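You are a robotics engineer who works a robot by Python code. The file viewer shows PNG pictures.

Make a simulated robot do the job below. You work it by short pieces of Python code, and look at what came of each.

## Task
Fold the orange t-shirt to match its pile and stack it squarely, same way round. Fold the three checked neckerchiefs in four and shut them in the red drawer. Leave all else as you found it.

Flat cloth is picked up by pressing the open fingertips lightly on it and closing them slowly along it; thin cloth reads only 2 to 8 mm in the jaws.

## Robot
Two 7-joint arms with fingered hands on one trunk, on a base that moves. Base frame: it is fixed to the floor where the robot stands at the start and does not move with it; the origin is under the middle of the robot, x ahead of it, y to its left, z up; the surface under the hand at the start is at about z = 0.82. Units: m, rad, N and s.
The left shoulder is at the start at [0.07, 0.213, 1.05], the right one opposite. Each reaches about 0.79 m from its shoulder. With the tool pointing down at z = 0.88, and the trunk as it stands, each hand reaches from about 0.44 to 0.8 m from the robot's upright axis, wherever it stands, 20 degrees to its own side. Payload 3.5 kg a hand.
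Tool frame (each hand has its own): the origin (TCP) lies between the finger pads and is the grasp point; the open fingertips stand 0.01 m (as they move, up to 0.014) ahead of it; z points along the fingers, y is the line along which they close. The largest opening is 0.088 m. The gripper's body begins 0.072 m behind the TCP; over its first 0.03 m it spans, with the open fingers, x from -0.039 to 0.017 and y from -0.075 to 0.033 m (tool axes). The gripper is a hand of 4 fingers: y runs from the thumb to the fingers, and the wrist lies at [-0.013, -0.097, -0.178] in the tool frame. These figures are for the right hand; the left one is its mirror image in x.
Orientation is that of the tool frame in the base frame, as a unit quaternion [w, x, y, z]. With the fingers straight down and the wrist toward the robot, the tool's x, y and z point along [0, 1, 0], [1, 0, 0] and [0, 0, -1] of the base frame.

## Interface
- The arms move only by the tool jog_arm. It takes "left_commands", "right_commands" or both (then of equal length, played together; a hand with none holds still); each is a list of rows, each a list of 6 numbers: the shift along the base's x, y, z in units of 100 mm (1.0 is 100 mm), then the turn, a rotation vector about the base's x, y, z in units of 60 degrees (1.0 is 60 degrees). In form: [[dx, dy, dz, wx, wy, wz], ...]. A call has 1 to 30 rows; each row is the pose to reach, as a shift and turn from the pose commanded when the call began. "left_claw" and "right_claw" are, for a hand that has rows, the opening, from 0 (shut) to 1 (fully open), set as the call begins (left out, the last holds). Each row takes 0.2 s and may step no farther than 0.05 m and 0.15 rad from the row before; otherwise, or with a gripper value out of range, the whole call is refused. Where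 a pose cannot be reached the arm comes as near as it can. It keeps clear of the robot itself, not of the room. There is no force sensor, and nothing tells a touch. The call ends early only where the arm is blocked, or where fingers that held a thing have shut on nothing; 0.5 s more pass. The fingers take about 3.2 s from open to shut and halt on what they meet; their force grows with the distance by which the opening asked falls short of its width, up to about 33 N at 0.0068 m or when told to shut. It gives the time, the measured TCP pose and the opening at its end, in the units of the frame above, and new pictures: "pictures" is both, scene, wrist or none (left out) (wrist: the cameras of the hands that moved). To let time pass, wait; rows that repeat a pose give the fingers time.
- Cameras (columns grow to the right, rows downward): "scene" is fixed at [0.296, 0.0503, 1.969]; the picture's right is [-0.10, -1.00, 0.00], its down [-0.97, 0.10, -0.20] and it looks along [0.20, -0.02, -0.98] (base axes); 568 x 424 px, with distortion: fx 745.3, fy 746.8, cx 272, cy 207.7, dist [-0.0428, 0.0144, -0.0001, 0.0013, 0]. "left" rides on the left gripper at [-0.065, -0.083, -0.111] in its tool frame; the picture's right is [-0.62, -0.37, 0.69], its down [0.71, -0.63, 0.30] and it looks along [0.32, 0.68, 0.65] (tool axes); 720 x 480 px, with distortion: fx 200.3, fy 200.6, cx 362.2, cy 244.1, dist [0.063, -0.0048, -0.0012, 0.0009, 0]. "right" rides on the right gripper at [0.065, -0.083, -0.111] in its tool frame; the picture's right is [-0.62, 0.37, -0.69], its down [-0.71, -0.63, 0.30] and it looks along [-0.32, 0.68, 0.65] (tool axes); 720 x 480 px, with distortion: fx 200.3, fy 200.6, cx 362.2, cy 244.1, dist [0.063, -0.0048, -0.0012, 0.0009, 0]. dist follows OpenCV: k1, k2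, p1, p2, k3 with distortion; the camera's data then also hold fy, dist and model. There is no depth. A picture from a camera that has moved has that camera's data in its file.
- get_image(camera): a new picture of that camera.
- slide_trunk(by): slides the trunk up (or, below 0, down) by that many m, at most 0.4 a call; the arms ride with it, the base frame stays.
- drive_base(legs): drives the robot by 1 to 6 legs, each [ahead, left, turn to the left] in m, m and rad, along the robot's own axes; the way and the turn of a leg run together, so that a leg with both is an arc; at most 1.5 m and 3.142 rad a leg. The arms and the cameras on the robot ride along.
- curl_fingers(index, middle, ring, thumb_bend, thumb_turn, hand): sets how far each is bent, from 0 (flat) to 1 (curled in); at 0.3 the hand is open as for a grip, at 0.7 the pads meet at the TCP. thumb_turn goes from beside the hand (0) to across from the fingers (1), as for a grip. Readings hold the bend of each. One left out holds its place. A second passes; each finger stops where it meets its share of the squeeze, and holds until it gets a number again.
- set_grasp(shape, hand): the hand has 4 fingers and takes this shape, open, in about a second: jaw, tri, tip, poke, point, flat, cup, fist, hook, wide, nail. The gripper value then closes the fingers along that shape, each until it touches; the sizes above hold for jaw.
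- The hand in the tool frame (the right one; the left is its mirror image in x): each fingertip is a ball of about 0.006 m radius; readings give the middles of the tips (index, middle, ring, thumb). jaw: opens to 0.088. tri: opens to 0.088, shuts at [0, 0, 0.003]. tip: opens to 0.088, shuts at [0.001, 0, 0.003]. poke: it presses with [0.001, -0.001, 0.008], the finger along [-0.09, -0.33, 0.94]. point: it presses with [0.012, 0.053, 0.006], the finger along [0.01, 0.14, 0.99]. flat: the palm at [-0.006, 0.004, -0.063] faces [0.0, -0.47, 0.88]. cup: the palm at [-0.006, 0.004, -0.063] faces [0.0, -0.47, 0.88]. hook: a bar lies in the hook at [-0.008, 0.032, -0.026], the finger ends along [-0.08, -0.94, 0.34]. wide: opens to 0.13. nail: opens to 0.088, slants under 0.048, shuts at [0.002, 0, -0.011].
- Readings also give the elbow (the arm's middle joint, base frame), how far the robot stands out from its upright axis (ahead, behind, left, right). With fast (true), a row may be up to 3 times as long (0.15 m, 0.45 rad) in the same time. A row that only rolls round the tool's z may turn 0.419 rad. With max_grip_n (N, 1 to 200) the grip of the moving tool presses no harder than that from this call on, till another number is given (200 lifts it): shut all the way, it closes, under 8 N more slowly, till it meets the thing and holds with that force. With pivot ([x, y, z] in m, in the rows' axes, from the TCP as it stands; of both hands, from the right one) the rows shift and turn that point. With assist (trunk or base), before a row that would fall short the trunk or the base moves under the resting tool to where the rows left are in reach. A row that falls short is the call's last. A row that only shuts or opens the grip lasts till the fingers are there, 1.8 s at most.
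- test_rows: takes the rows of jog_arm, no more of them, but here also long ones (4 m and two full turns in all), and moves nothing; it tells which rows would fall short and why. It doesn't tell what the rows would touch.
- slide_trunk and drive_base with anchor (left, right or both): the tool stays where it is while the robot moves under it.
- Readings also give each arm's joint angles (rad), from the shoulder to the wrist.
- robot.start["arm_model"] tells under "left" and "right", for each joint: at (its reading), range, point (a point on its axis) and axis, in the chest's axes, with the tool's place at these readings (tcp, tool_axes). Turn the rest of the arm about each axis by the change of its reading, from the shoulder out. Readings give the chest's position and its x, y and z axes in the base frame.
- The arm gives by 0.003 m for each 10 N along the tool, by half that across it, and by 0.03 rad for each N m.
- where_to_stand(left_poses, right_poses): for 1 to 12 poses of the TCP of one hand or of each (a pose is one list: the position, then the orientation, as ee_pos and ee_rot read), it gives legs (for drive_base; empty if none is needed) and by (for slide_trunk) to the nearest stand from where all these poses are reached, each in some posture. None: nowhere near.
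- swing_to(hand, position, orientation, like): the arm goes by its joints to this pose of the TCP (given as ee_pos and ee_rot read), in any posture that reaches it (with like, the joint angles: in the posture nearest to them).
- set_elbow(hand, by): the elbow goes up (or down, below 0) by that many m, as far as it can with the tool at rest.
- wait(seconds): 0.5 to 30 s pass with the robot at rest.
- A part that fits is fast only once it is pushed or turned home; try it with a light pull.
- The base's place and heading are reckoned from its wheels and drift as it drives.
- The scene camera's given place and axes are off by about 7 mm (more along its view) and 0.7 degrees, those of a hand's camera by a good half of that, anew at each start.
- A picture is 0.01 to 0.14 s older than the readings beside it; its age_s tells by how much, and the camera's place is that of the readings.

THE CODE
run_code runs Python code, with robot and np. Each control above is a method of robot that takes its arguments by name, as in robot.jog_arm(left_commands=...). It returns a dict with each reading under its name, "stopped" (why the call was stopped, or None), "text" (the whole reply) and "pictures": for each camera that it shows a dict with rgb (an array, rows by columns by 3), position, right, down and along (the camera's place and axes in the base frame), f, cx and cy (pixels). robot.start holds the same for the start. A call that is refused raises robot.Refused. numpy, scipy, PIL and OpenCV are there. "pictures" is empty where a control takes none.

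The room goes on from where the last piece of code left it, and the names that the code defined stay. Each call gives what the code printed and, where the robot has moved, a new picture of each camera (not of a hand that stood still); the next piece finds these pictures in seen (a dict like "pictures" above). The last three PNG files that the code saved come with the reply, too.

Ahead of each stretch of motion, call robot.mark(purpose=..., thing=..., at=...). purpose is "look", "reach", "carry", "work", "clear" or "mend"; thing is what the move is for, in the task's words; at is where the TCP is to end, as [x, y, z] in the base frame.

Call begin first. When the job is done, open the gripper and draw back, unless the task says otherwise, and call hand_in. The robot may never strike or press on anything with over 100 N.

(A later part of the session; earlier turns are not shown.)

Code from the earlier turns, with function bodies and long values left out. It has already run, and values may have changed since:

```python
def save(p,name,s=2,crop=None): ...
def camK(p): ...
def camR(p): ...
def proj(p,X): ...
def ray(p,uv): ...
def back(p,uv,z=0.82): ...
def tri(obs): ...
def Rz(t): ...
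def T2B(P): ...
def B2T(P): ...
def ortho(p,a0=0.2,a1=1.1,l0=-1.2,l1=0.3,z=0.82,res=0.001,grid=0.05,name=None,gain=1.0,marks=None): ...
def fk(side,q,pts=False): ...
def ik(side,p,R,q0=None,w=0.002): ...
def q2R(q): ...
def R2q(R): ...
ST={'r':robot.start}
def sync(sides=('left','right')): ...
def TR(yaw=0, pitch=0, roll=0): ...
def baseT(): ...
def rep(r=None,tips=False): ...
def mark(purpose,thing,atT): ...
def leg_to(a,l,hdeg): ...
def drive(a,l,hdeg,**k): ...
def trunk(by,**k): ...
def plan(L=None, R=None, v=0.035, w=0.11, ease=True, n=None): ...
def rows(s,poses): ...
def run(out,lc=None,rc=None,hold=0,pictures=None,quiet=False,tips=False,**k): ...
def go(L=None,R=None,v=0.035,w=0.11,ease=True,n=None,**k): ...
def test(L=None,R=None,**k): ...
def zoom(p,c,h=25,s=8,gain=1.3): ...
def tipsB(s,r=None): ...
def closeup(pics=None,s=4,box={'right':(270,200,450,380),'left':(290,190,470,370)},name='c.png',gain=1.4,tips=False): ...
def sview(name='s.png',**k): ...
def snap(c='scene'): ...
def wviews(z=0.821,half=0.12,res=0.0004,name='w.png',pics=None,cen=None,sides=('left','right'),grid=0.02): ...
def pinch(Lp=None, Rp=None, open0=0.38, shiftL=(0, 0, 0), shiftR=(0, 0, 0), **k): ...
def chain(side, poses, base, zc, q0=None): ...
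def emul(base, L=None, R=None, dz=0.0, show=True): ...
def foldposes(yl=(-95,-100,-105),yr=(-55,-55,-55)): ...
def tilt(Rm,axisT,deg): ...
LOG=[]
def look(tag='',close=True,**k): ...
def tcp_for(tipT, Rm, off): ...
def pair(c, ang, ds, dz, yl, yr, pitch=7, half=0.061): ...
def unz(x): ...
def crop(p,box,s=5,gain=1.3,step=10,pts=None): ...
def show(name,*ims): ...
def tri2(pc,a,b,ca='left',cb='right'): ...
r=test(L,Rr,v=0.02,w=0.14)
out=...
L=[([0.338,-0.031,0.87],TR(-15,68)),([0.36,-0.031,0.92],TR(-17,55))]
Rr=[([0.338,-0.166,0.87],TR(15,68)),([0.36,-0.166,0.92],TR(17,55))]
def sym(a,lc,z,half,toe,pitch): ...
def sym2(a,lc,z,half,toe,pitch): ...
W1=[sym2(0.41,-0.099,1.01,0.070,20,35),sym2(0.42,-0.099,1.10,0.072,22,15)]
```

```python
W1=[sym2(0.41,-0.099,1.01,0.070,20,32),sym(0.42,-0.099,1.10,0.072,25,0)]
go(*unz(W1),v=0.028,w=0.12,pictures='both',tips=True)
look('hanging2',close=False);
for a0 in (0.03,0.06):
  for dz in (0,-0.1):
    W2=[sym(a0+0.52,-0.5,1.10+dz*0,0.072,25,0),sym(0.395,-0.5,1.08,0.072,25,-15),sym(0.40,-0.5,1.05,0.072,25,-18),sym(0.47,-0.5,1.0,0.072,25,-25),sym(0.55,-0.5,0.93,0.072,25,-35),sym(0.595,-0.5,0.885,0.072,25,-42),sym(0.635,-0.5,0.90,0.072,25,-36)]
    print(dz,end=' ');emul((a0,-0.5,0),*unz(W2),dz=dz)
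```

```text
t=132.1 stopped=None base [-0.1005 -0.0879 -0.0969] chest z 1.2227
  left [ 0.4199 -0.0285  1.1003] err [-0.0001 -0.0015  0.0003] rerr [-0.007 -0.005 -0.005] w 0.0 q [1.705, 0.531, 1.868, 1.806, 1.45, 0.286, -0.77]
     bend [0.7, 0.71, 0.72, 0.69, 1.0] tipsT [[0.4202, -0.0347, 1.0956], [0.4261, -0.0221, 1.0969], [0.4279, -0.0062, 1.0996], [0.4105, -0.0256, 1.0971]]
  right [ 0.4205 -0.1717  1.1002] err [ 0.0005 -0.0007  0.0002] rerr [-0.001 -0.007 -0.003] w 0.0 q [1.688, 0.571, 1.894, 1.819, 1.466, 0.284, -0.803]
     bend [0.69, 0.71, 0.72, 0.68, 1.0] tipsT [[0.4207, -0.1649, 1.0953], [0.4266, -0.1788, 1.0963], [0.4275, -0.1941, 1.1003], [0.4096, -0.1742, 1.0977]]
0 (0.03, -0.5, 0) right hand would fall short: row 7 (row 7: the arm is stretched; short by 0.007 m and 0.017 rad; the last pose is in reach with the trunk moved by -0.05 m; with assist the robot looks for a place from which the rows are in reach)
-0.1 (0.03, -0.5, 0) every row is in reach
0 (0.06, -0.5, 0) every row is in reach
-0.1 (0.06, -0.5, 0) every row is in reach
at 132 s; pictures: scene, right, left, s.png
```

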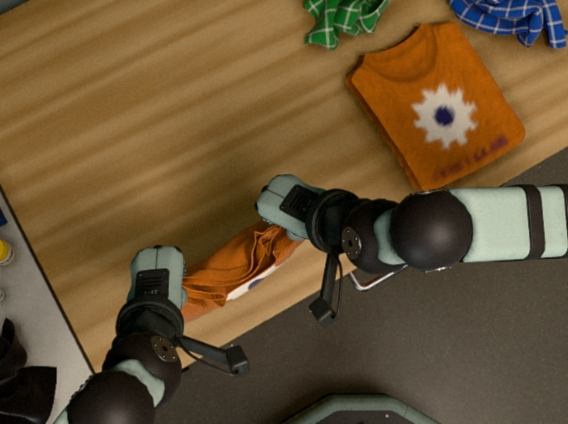

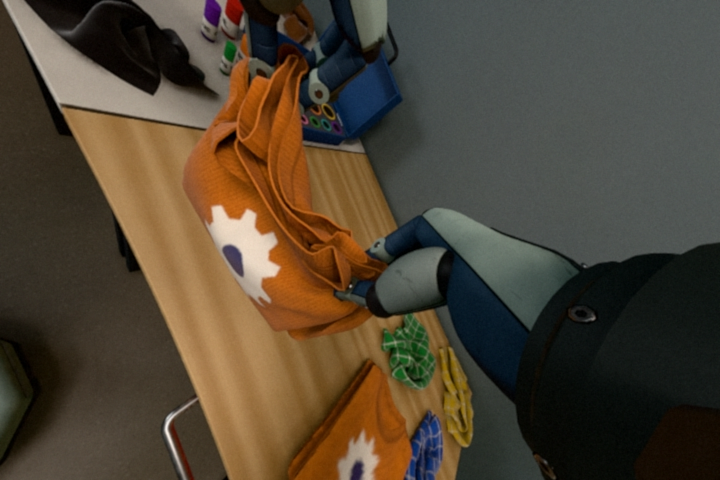

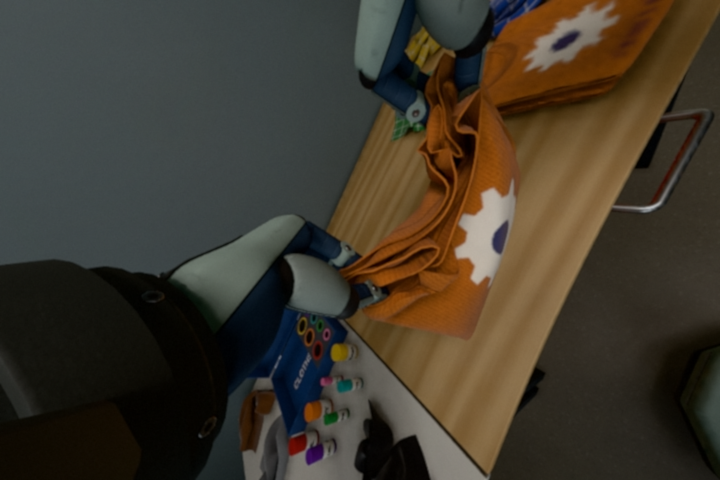

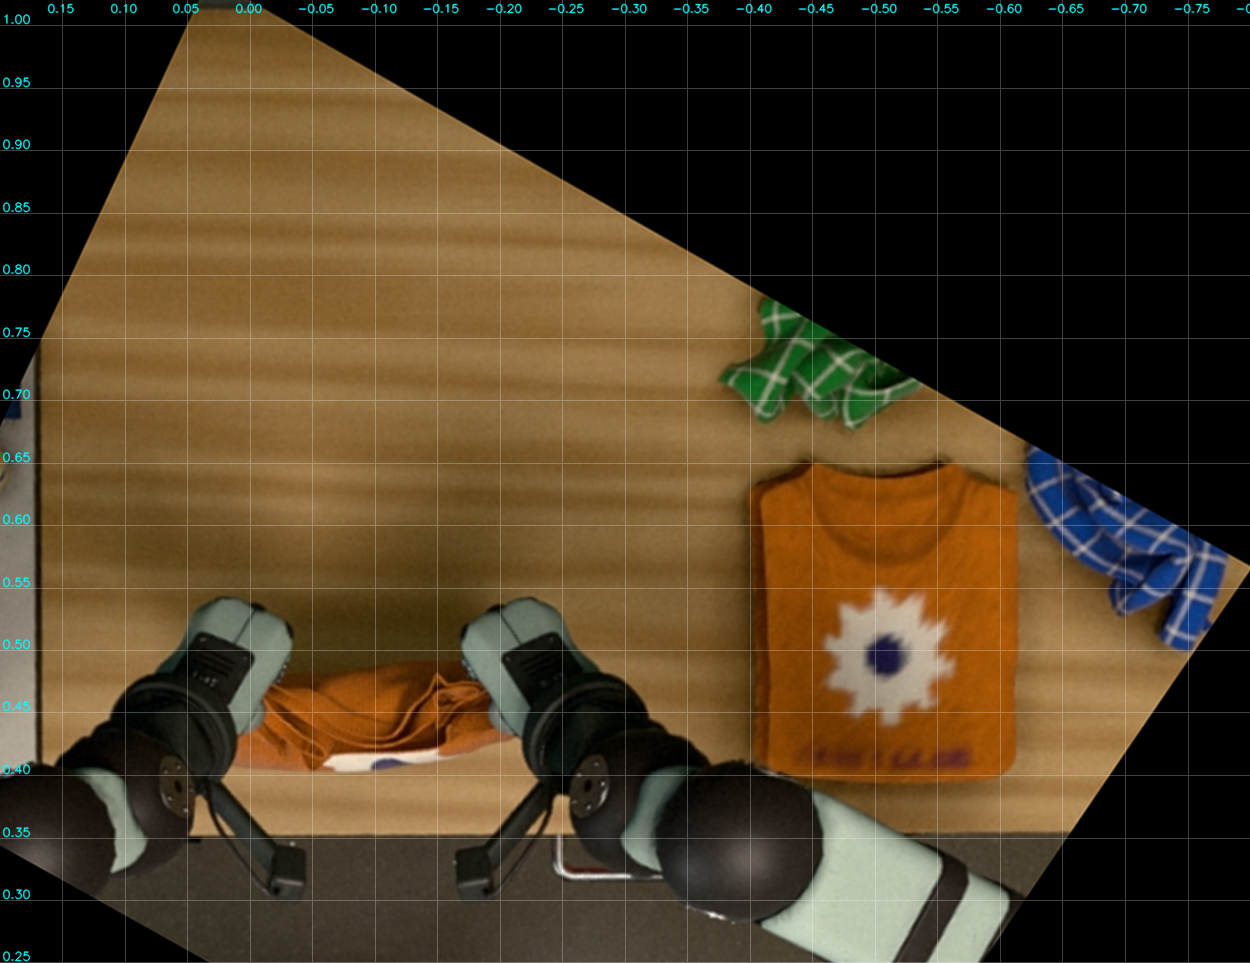

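```python
mark('carry','orange t-shirt',[0.595,-0.43,0.885])
drive(0.06,-0.50,0)
pc={s:snap(s) for s in ('left','right','scene')};LOG.append(('at pile',pc,ST['r']))
kw=dict(a0=0.3,a1=1.05,l0=-0.9,l1=-0.3,res=0.0008,z=0.82)
show('w.png',ortho(pc['left'],gain=1.5,**kw),ortho(pc['right'],gain=1.1,**kw))
```

```text
t=135.3 stopped=None base [ 0.0594 -0.5019 -0.3261] chest z 1.2229
  left [ 0.5799 -0.439   1.1004] err [0. 0. 0.] rerr [0. 0. 0.] w 0.0 q [1.709, 0.525, 1.864, 1.803, 1.457, 0.284, -0.768]
  right [ 0.5802 -0.5821  1.1007] err [0. 0. 0.] rerr [0. 0. 0.] w 0.0 q [1.686, 0.572, 1.894, 1.824, 1.466, 0.284, -0.799]
at 136 s; pictures: scene, right, left, w.png
```

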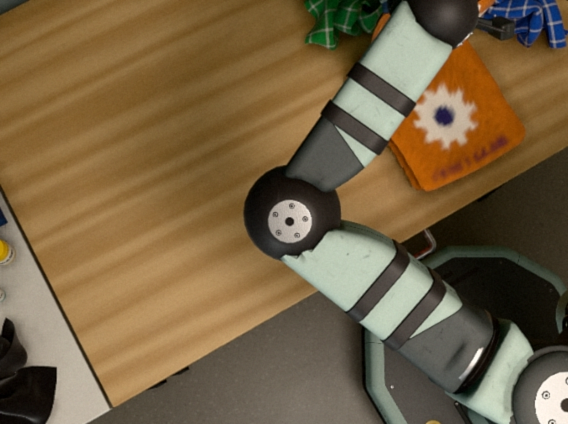

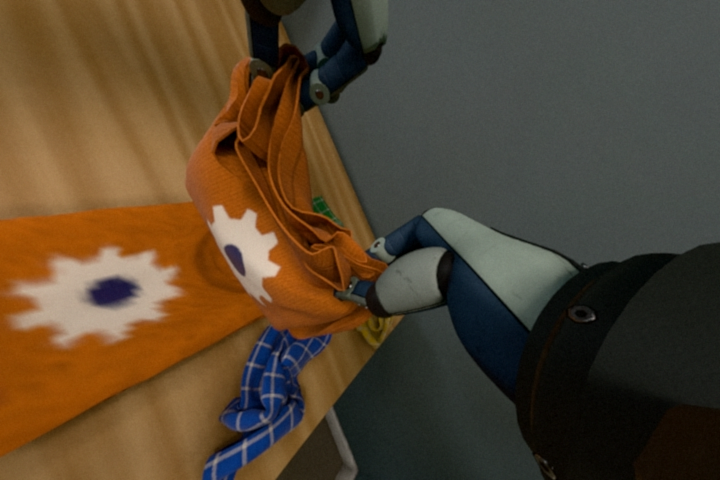

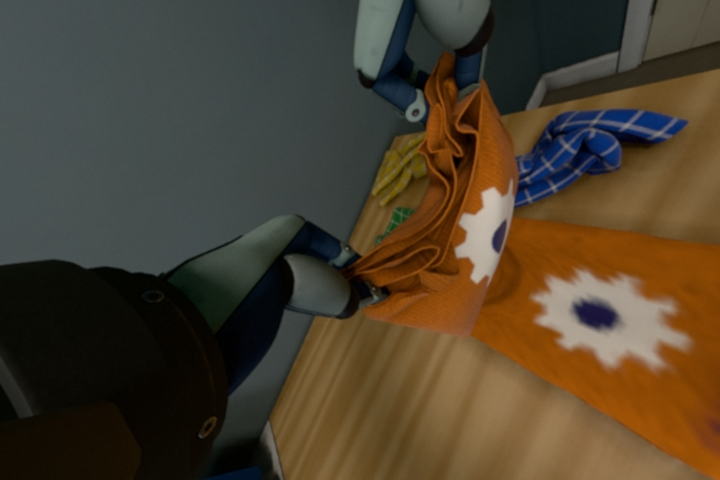

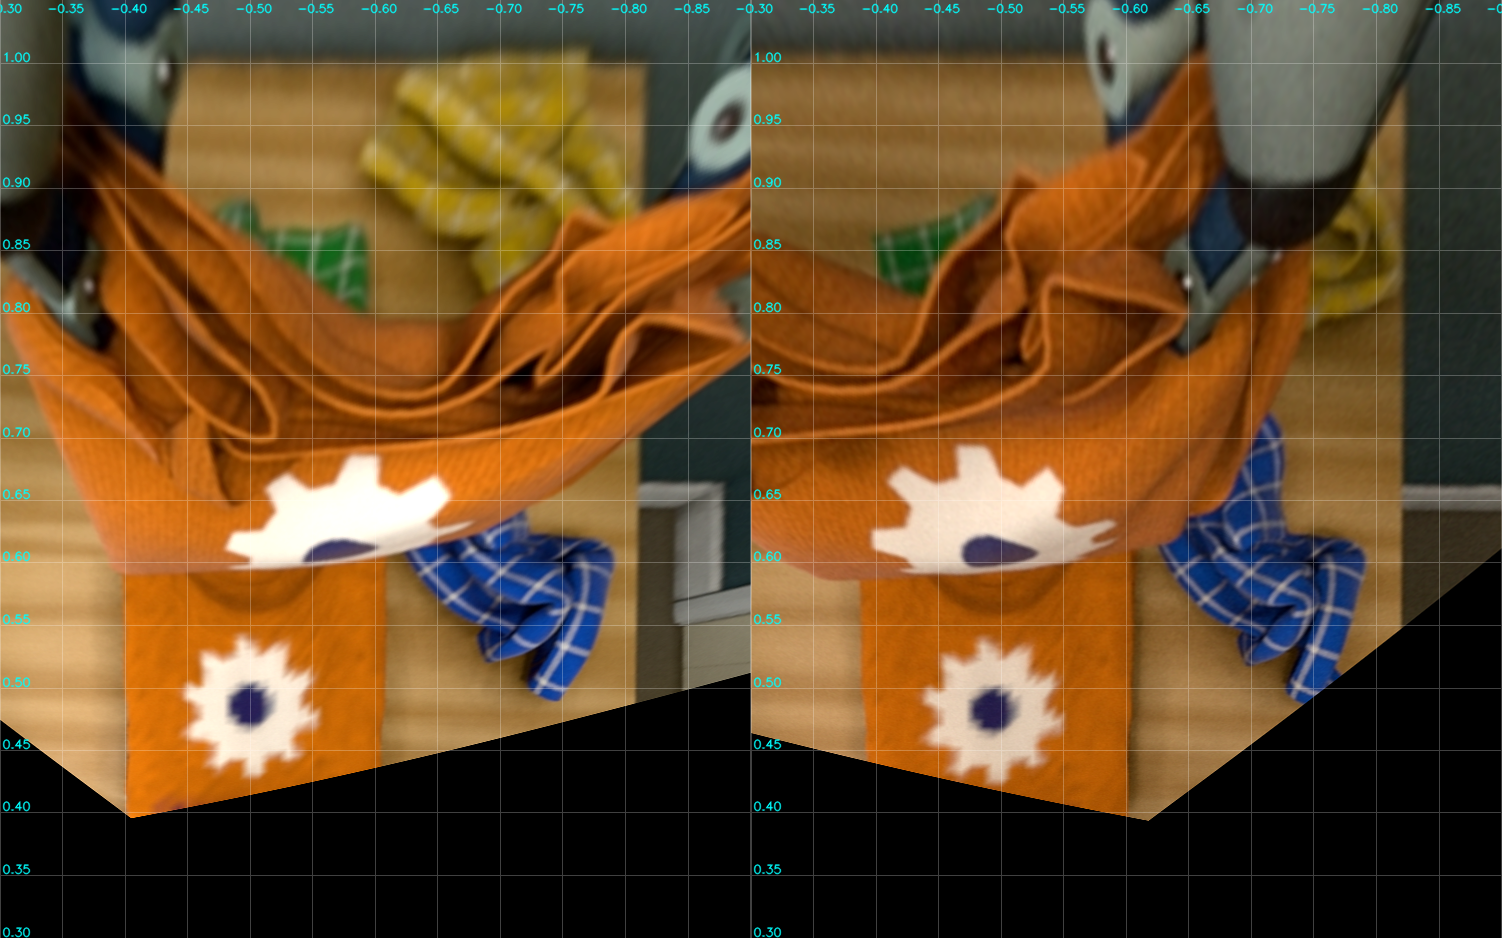

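```python
lc_=-0.499
W2=[sym(0.46,lc_,1.10,0.072,25,-8),sym(0.392,lc_,1.085,0.072,25,-15),sym(0.392,lc_,1.05,0.072,25,-18),sym(0.455,lc_,1.0,0.072,25,-25),sym(0.53,lc_,0.94,0.072,24,-35),sym(0.575,lc_,0.90,0.072,22,-43)]
r=test(*unz(W2),v=0.025)
if 'every row' in r['text']:
    go(*unz(W2),v=0.025,pictures='both',tips=True)
    pc=look('laid on pile',a0=0.3,a1=0.75,l0=-0.75,l1=-0.25,res=0.0005,z=0.86,close=False);
    kw=dict(a0=0.33,a1=0.72,l0=-0.68,l1=-0.33,res=0.0005,z=0.855)
    show('w.png',ortho(pc['left'],gain=1.5,**kw),ortho(pc['right'],gain=1.1,**kw))
```

```text
23 rows: every row is in reach
left fingertips at the last pose, as now bent (base frame): [[0.701, -0.166, 0.896], [0.699, -0.153, 0.893], [0.696, -0.138, 0.895], [0.691, -0.161, 0.904]]
right fingertips at the last pose, as now bent (base frame): [[0.753, -0.287, 0.896], [0.762, -0.298, 0.893], [0.771, -0.31, 0.895], [0.75, -0.298, 0.905]]
t=142.1 stopped=None base [ 0.0596 -0.502  -0.3261] chest z 1.2226
  left [ 0.5761 -0.4289  0.8997] err [ 0.0011 -0.0019 -0.0003] rerr [ 0.001  0.    -0.003] w 0.0 q [1.655, 0.113, 0.969, 0.92, 1.019, -0.661, -0.937]
     bend [0.7, 0.71, 0.72, 0.69, 1.0] tipsT [[0.5732, -0.435, 0.8959], [0.5773, -0.4206, 0.892], [0.5807, -0.4061, 0.8947], [0.5662, -0.4249, 0.9051]]
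  right [ 0.5754 -0.5724  0.8996] err [ 0.0004 -0.0014 -0.0004] rerr [ 0.001 -0.005 -0.002] w 0.0 q [1.646, 0.108, 1.0, 0.918, 1.033, -0.635, -0.937]
     bend [0.69, 0.71, 0.72, 0.68, 1.0] tipsT [[0.5725, -0.5656, 0.8957], [0.577, -0.5798, 0.8927], [0.5798, -0.5952, 0.8955], [0.5658, -0.5744, 0.9053]]
at 142 s; pictures: scene, right, left, s.png, w.png
```

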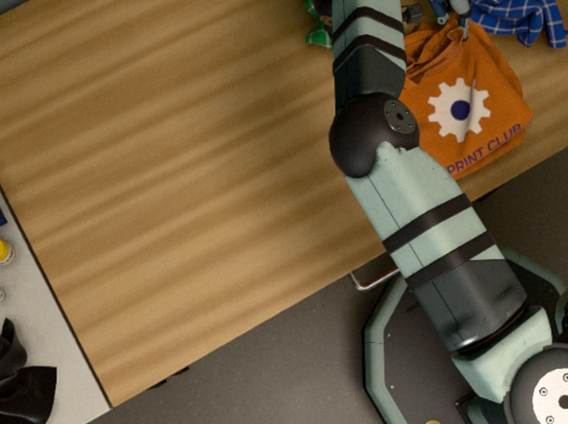

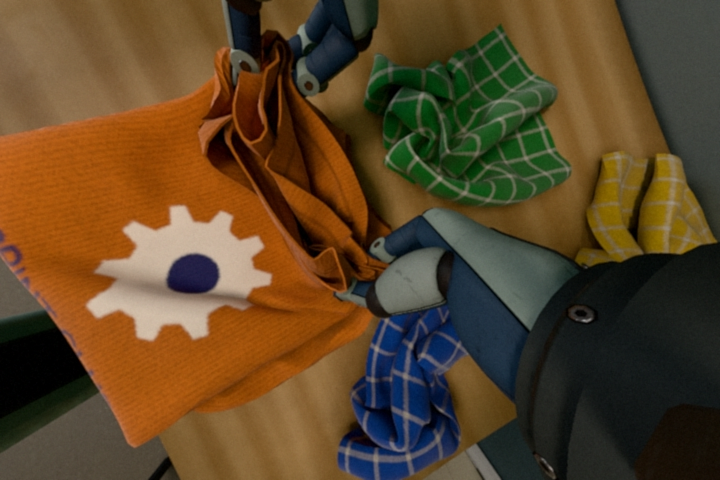

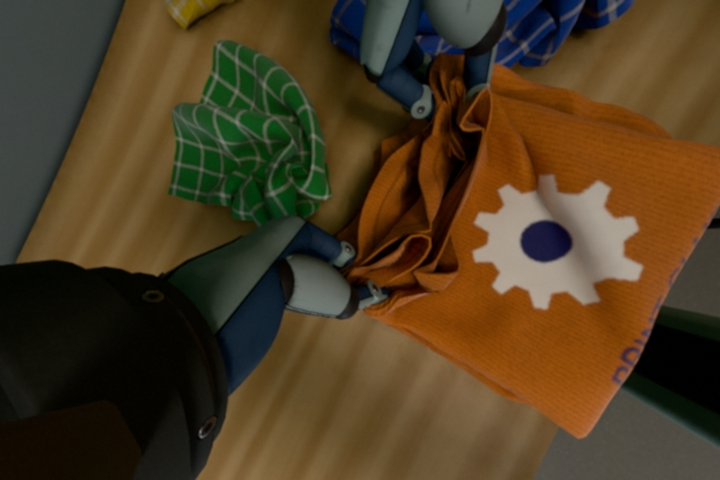

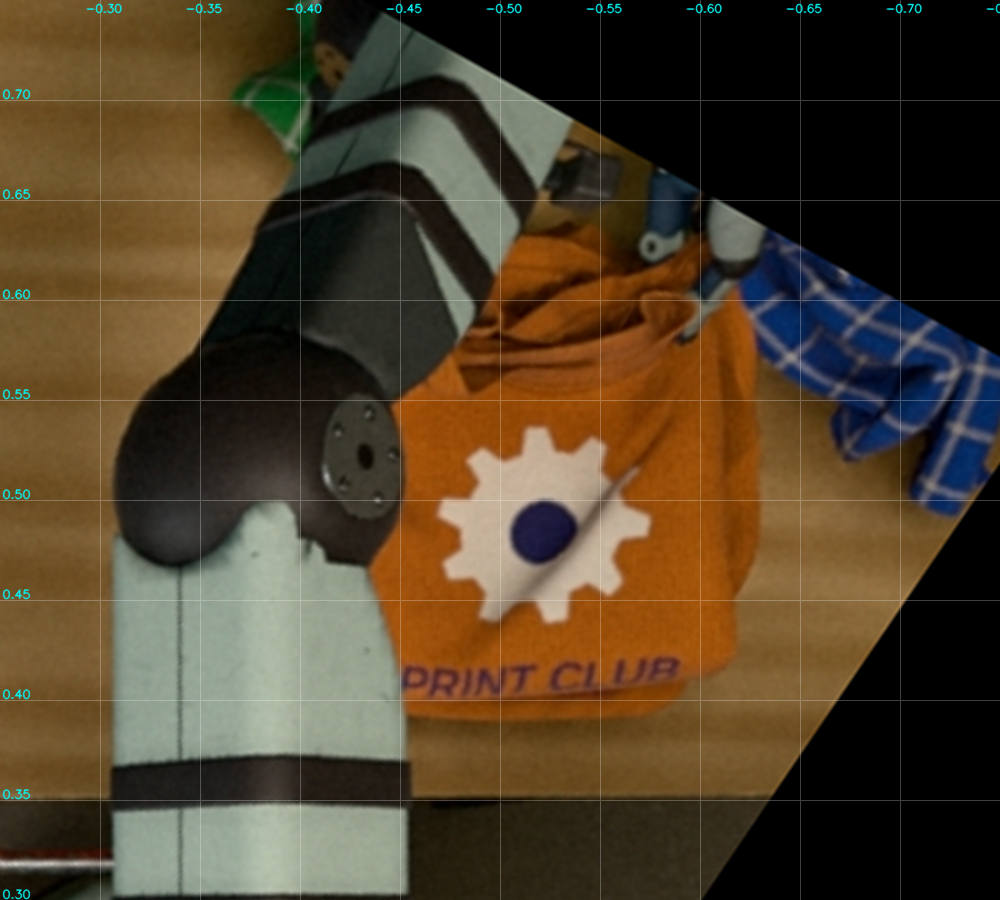

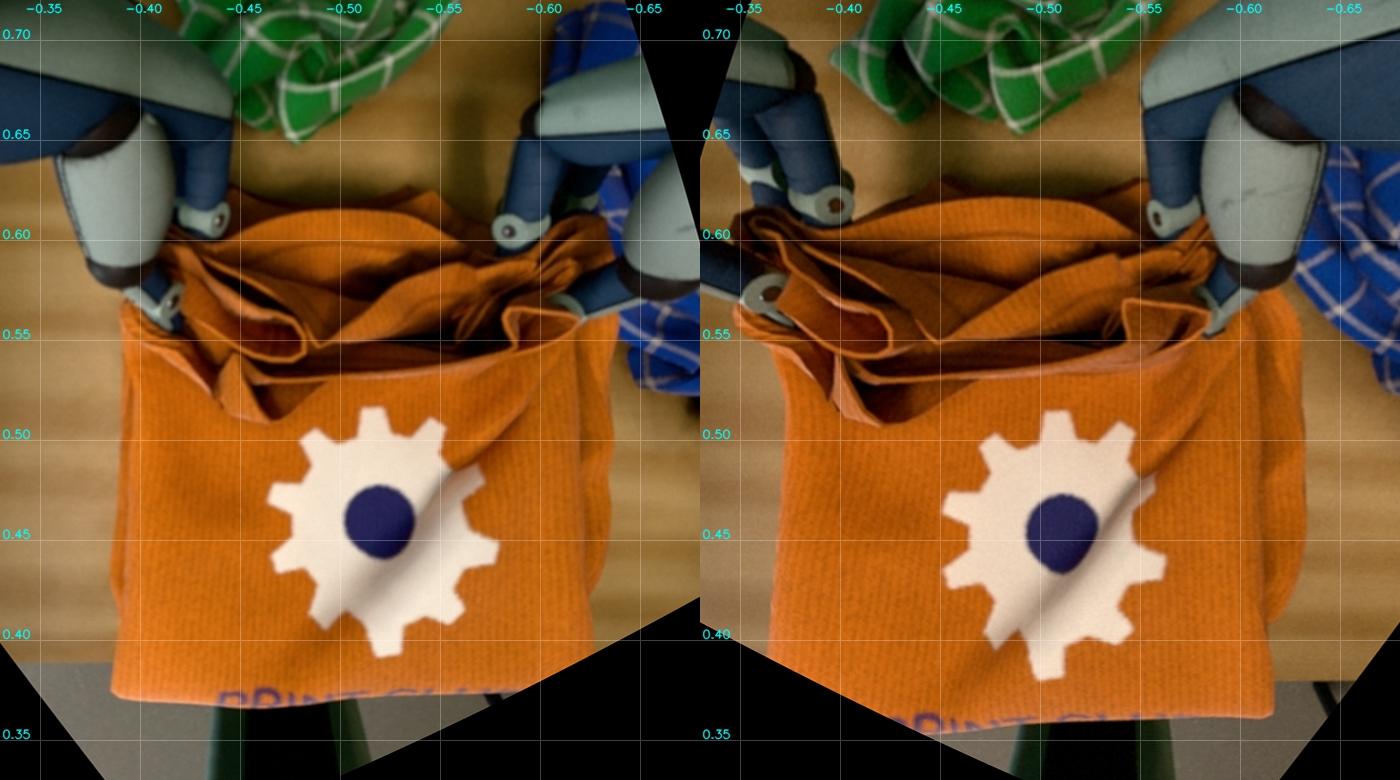

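```python
go(*unz([sym(0.581,lc_+0.005,0.891,0.074,22,-45)]),n=2,quiet=True)
mark('clear','orange t-shirt',[0.61,-0.42,0.895])
go(*unz([sym(0.607,lc_+0.005,0.893,0.078,22,-36)]),n=8,ease=False,lc=0.5,rc=0.5,pictures='both',tips=True)
pc=look('released on pile',a0=0.3,a1=0.75,l0=-0.75,l1=-0.25,res=0.0005,z=0.87,close=False);
kw=dict(a0=0.33,a1=0.72,l0=-0.68,l1=-0.33,res=0.0005,z=0.87)
show('w.png',ortho(pc['left'],gain=1.5,**kw),ortho(pc['right'],gain=1.1,**kw))
```

```text
t=145.6 stopped=None base [ 0.0596 -0.502  -0.3261] chest z 1.2228
  left [ 0.6079 -0.4179  0.8931] err [ 0.0009 -0.0019  0.0001] rerr [-0.003  0.003 -0.004] w 0.0441 q [1.63, 0.134, 1.004, 0.866, 0.984, -0.564, -1.004]
     bend [0.49, 0.5, 0.5, 0.5, 1.0] tipsT [[0.6252, -0.433, 0.8759], [0.6299, -0.4199, 0.8735], [0.6362, -0.4075, 0.8723], [0.5844, -0.4069, 0.9064]]
  right [ 0.6074 -0.5739  0.8926] err [ 0.0004 -0.0019 -0.0004] rerr [-0.     0.    -0.001] w 0.0441 q [1.634, 0.093, 0.983, 0.859, 0.958, -0.572, -0.955]
     bend [0.5, 0.5, 0.5, 0.5, 1.0] tipsT [[0.625, -0.5584, 0.8765], [0.6288, -0.5722, 0.8732], [0.6366, -0.5836, 0.8717], [0.5853, -0.5842, 0.9069]]
at 146 s; pictures: scene, right, left, s.png, w.png
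```

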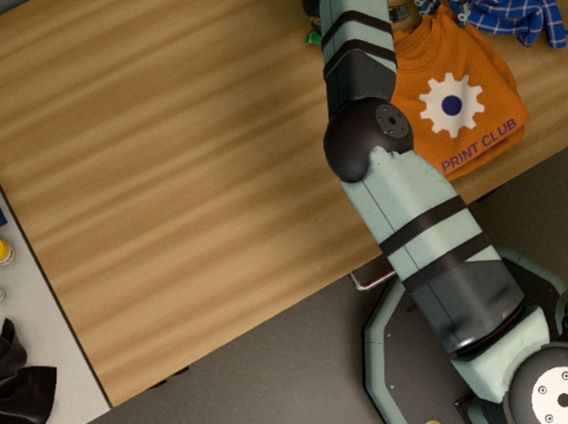

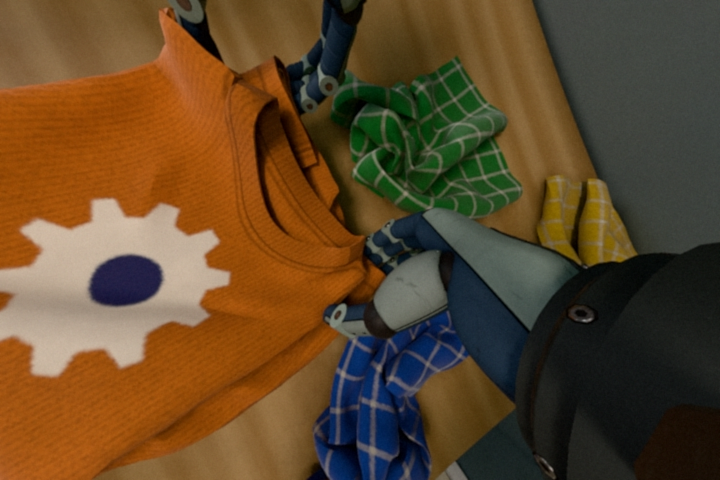

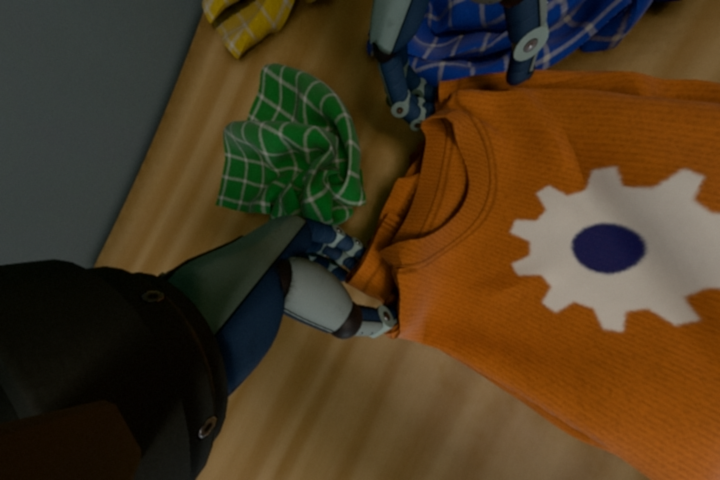

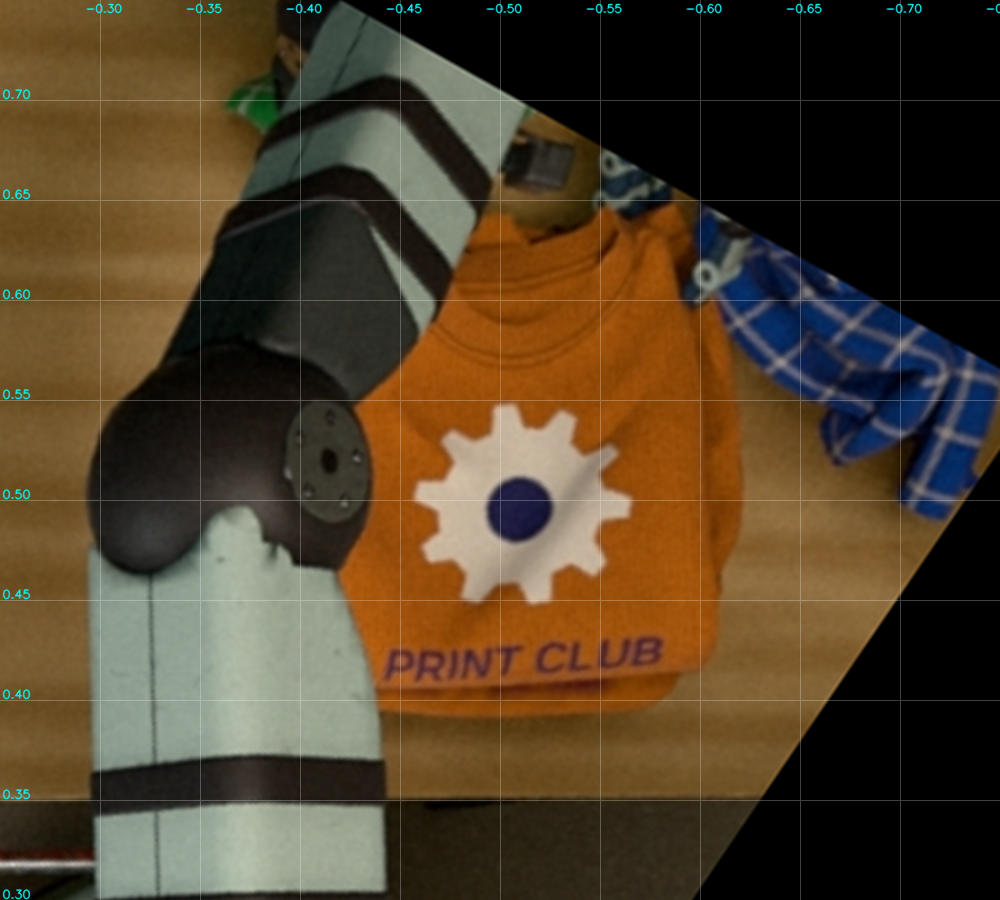

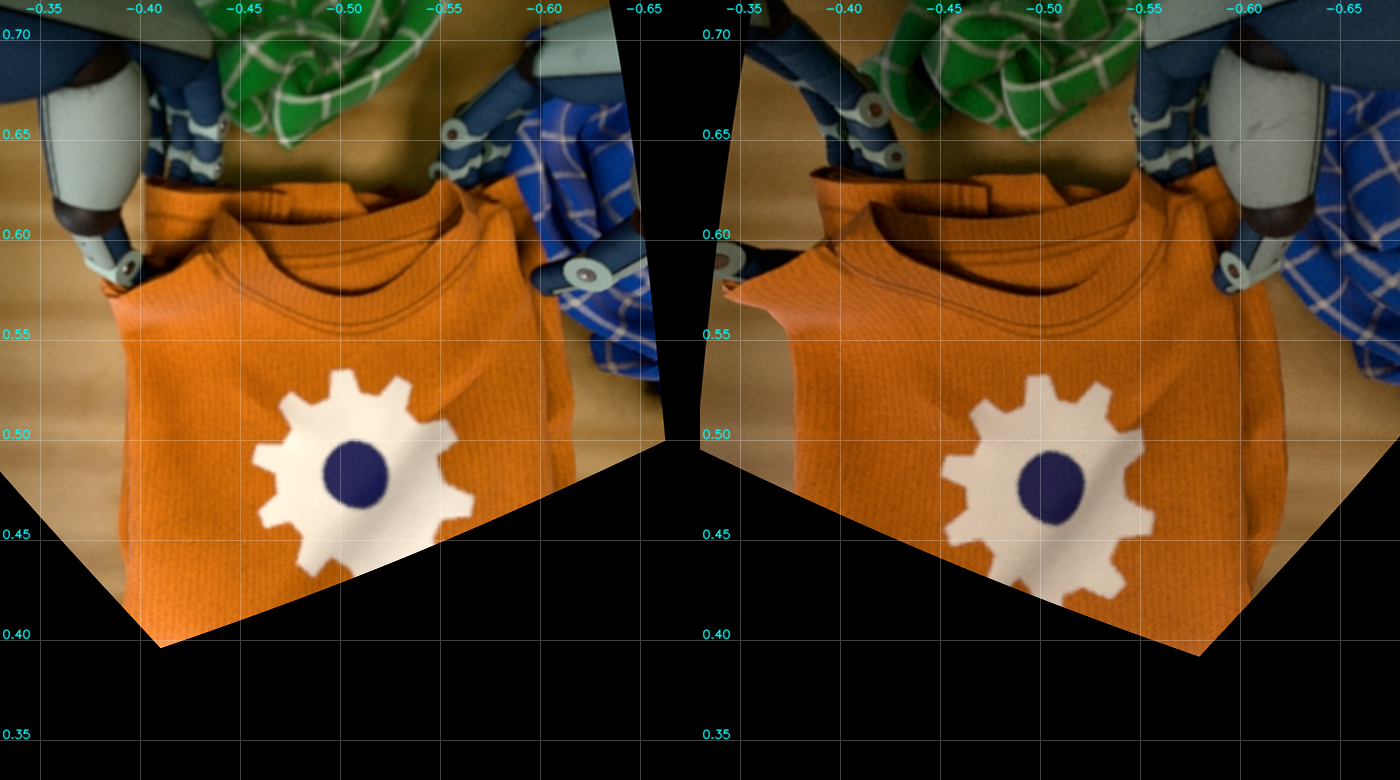

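```python
L=[([0.645,-0.412,0.897],TR(-20,-22)),([0.665,-0.41,0.94],TR(-15,-15)),([0.66,-0.40,1.0],TR(-10,-15))]
Rr=[([0.645,-0.578,0.90],TR(20,-22)),([0.665,-0.585,0.94],TR(15,-15)),([0.66,-0.61,1.0],TR(10,-15))]
r=test(L,Rr,v=0.025)
if 'every row' in r['text']:
    mark('clear','orange t-shirt',L[-1][0])
    go(L,Rr,v=0.025,pictures='both')
    pc=look('cleared pile',a0=0.3,a1=0.75,l0=-0.75,l1=-0.25,res=0.0005,z=0.87,close=False);
    kw=dict(a0=0.45,a1=1.05,l0=-0.87,l1=-0.3,res=0.0007,z=0.83)
    show('w.png',ortho(pc['left'],gain=1.5,**kw),ortho(pc['right'],gain=1.1,**kw))
```

```text
9 rows: every row is in reach
left fingertips at the last pose, as now bent (base frame): [[0.794, -0.1, 0.989], [0.79, -0.086, 0.99], [0.789, -0.072, 0.992], [0.739, -0.108, 1.004]]
right fingertips at the last pose, as now bent (base frame): [[0.87, -0.274, 0.989], [0.878, -0.286, 0.989], [0.887, -0.297, 0.992], [0.828, -0.309, 1.005]]
t=148.1 stopped=None base [ 0.0595 -0.5021 -0.3261] chest z 1.2225
  left [ 0.6607 -0.4015  0.9999] err [ 0.0007 -0.0015 -0.0001] rerr [ 0.     0.001 -0.004] w 0.0441 q [1.881, 0.274, 1.124, 1.222, 1.051, -0.126, -0.747]
  right [ 0.6599 -0.612   0.9993] err [-0.0001 -0.002  -0.0007] rerr [ 0.002 -0.001  0.002] w 0.0441 q [1.876, 0.293, 1.136, 1.232, 1.058, -0.113, -0.757]
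at 148 s; pictures: scene, right, left, s.png, w.png
```

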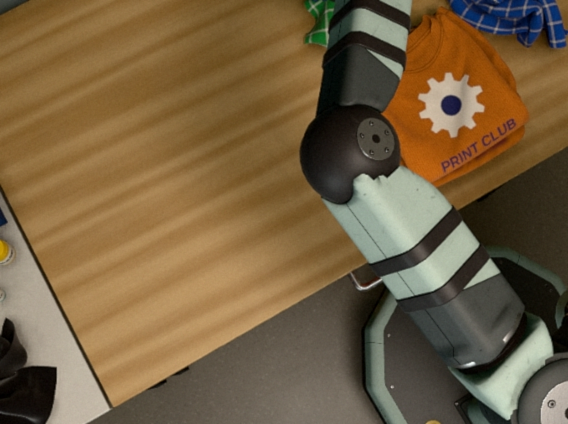

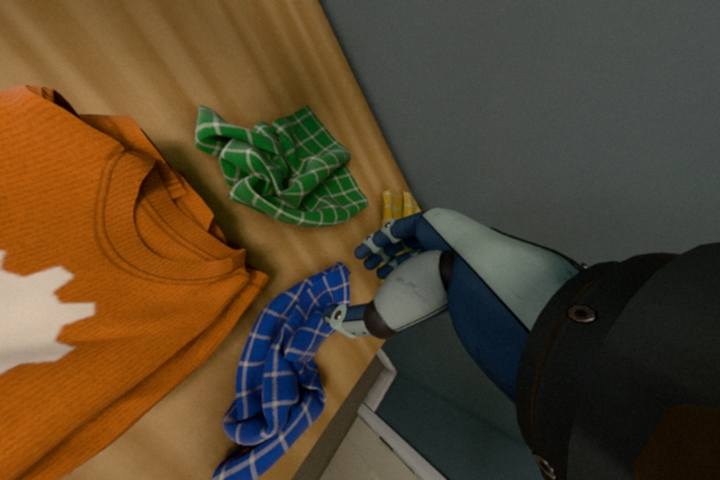

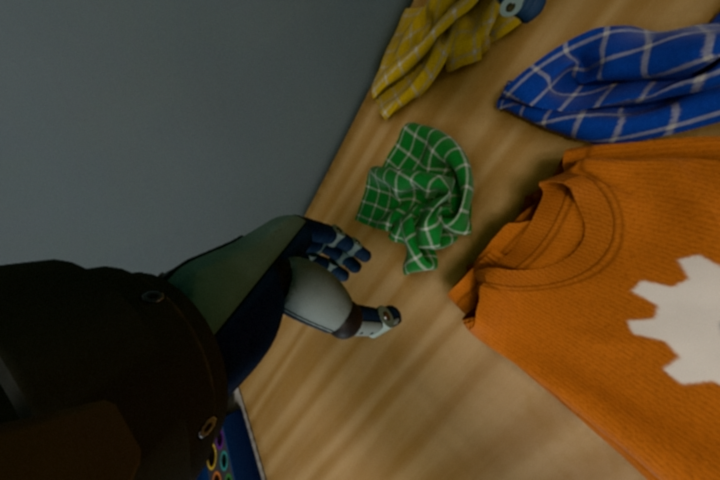

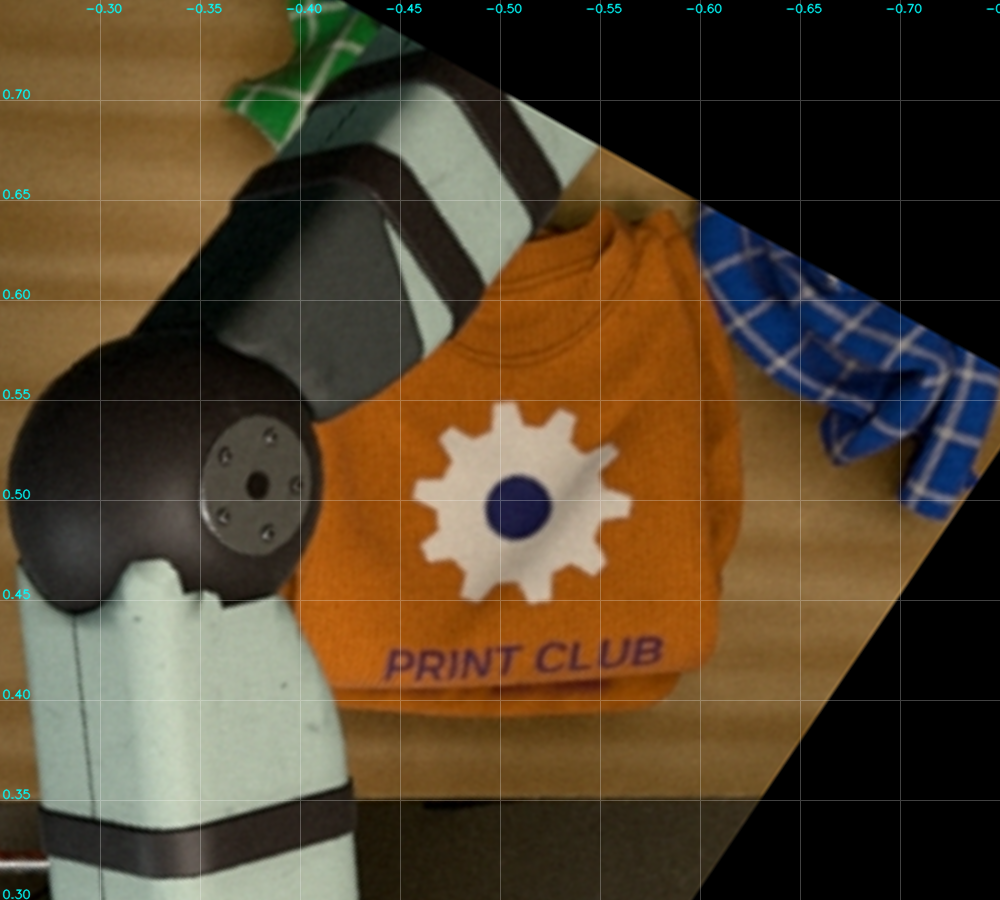

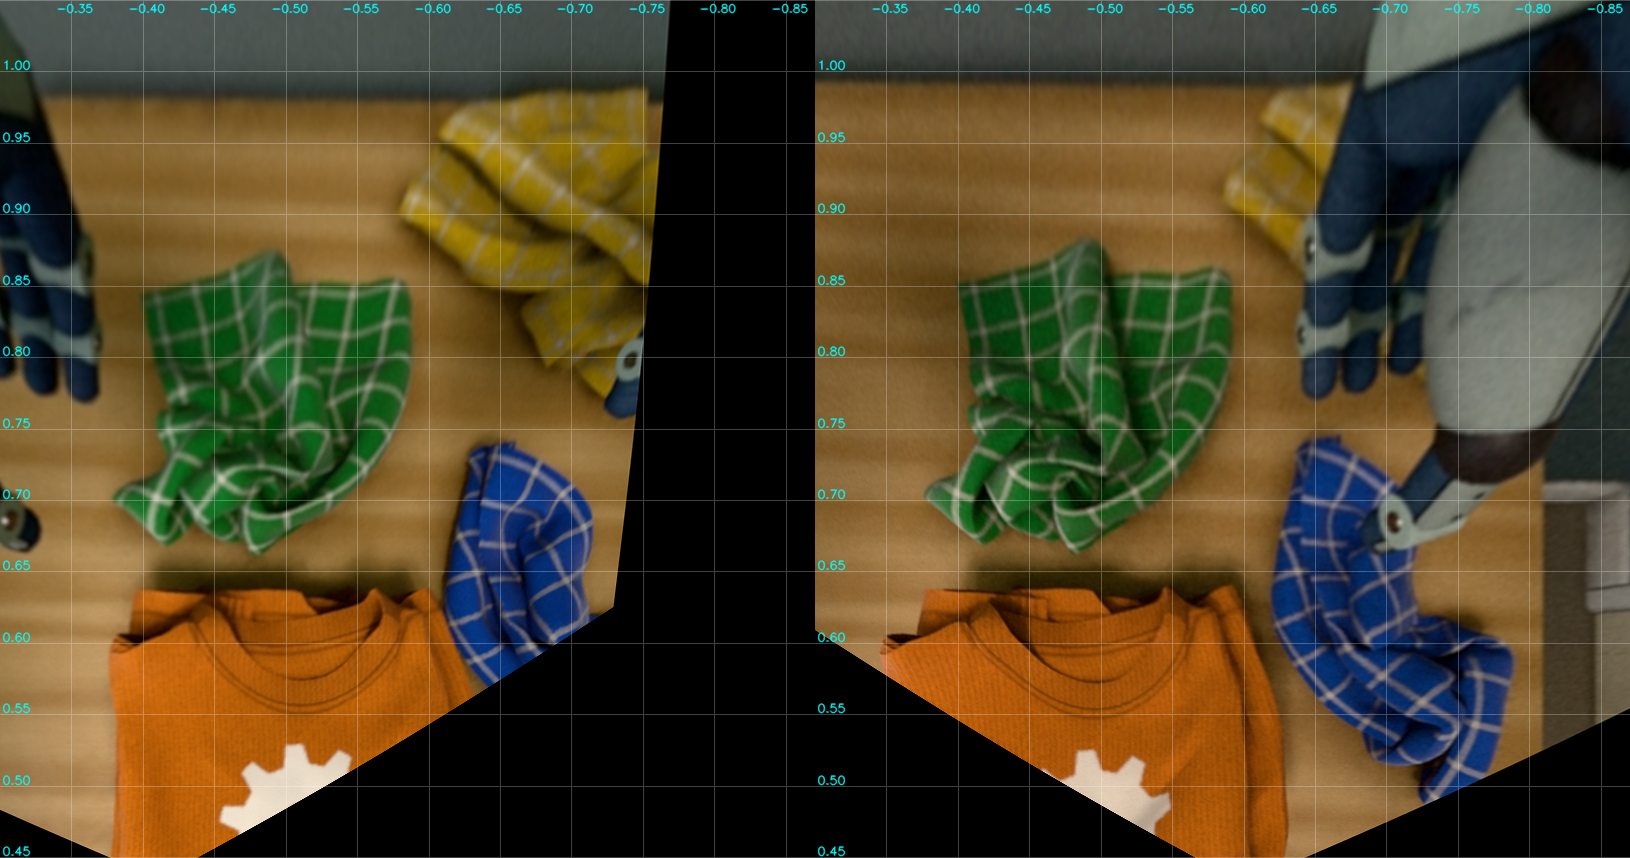

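```python
def getlog(tag): return [x for x in LOG if x[0]==tag][-1][1]
pa=getlog('laid on pile');pb=getlog('released on pile');pcx=getlog('cleared pile')
kw=dict(a0=0.63,a1=0.92,l0=-0.63,l1=-0.35,res=0.0004,z=0.825,grid=0.05)
show('w.png',ortho(pa['left'],gain=1.9,**kw),ortho(pa['right'],gain=1.4,**kw))
show('w2.png',crop(pcx['left'],(345,110,490,285),gain=2.2),crop(pcx['right'],(185,90,380,240),s=4,gain=1.6))
```

```text
at 148 s; pictures: w.png, w2.png
```

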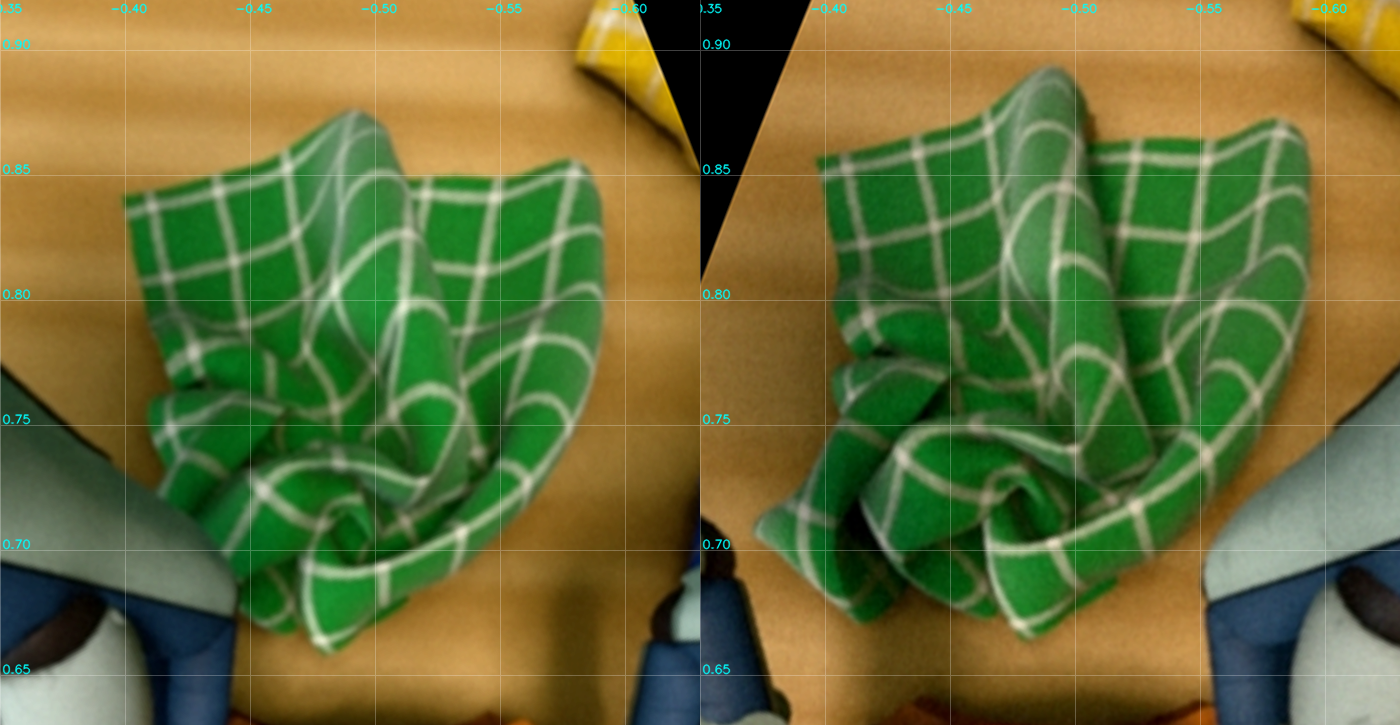

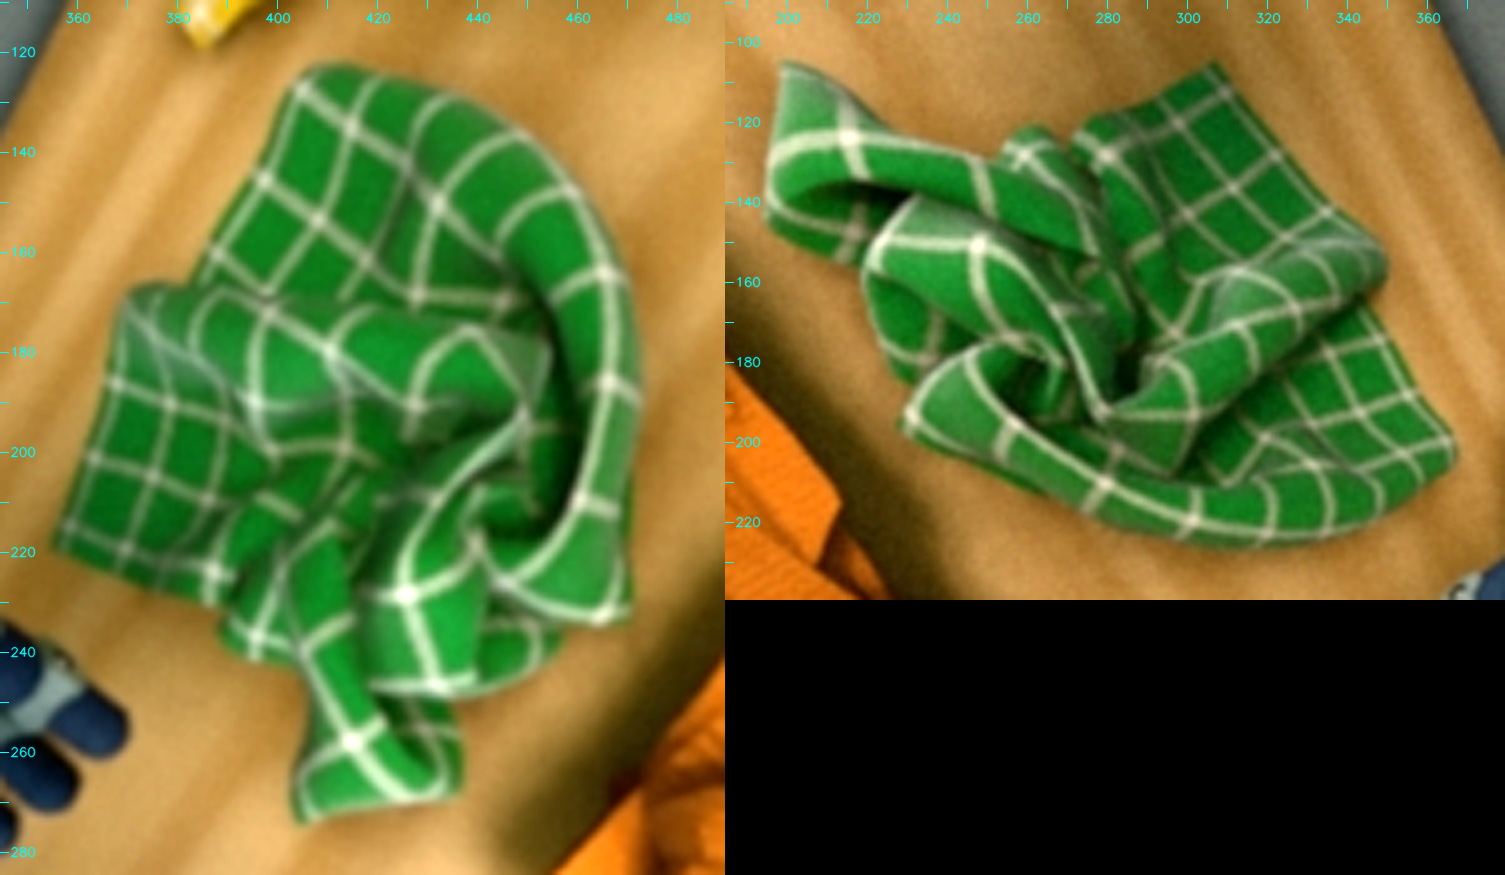

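```python
pd_=getlog('at pile')
kw=dict(a0=0.46,a1=0.77,l0=-0.83,l1=-0.58,res=0.0004,z=0.825,grid=0.05)
show('w.png',ortho(pcx['right'],gain=1.7,**kw),ortho(pa['right'],gain=1.7,**kw))
show('w3.png',ortho(pd_['left'],gain=2.0,**kw),ortho(pcx['left'],gain=2.0,**kw))
kw=dict(a0=0.74,a1=1.03,l0=-0.85,l1=-0.56,res=0.0004,z=0.825,grid=0.05)
show('w2.png',ortho(pcx['left'],gain=2.0,**kw),ortho(pd_['left'],gain=2.0,**kw))
```

```text
at 148 s; pictures: w.png, w3.png, w2.png
```

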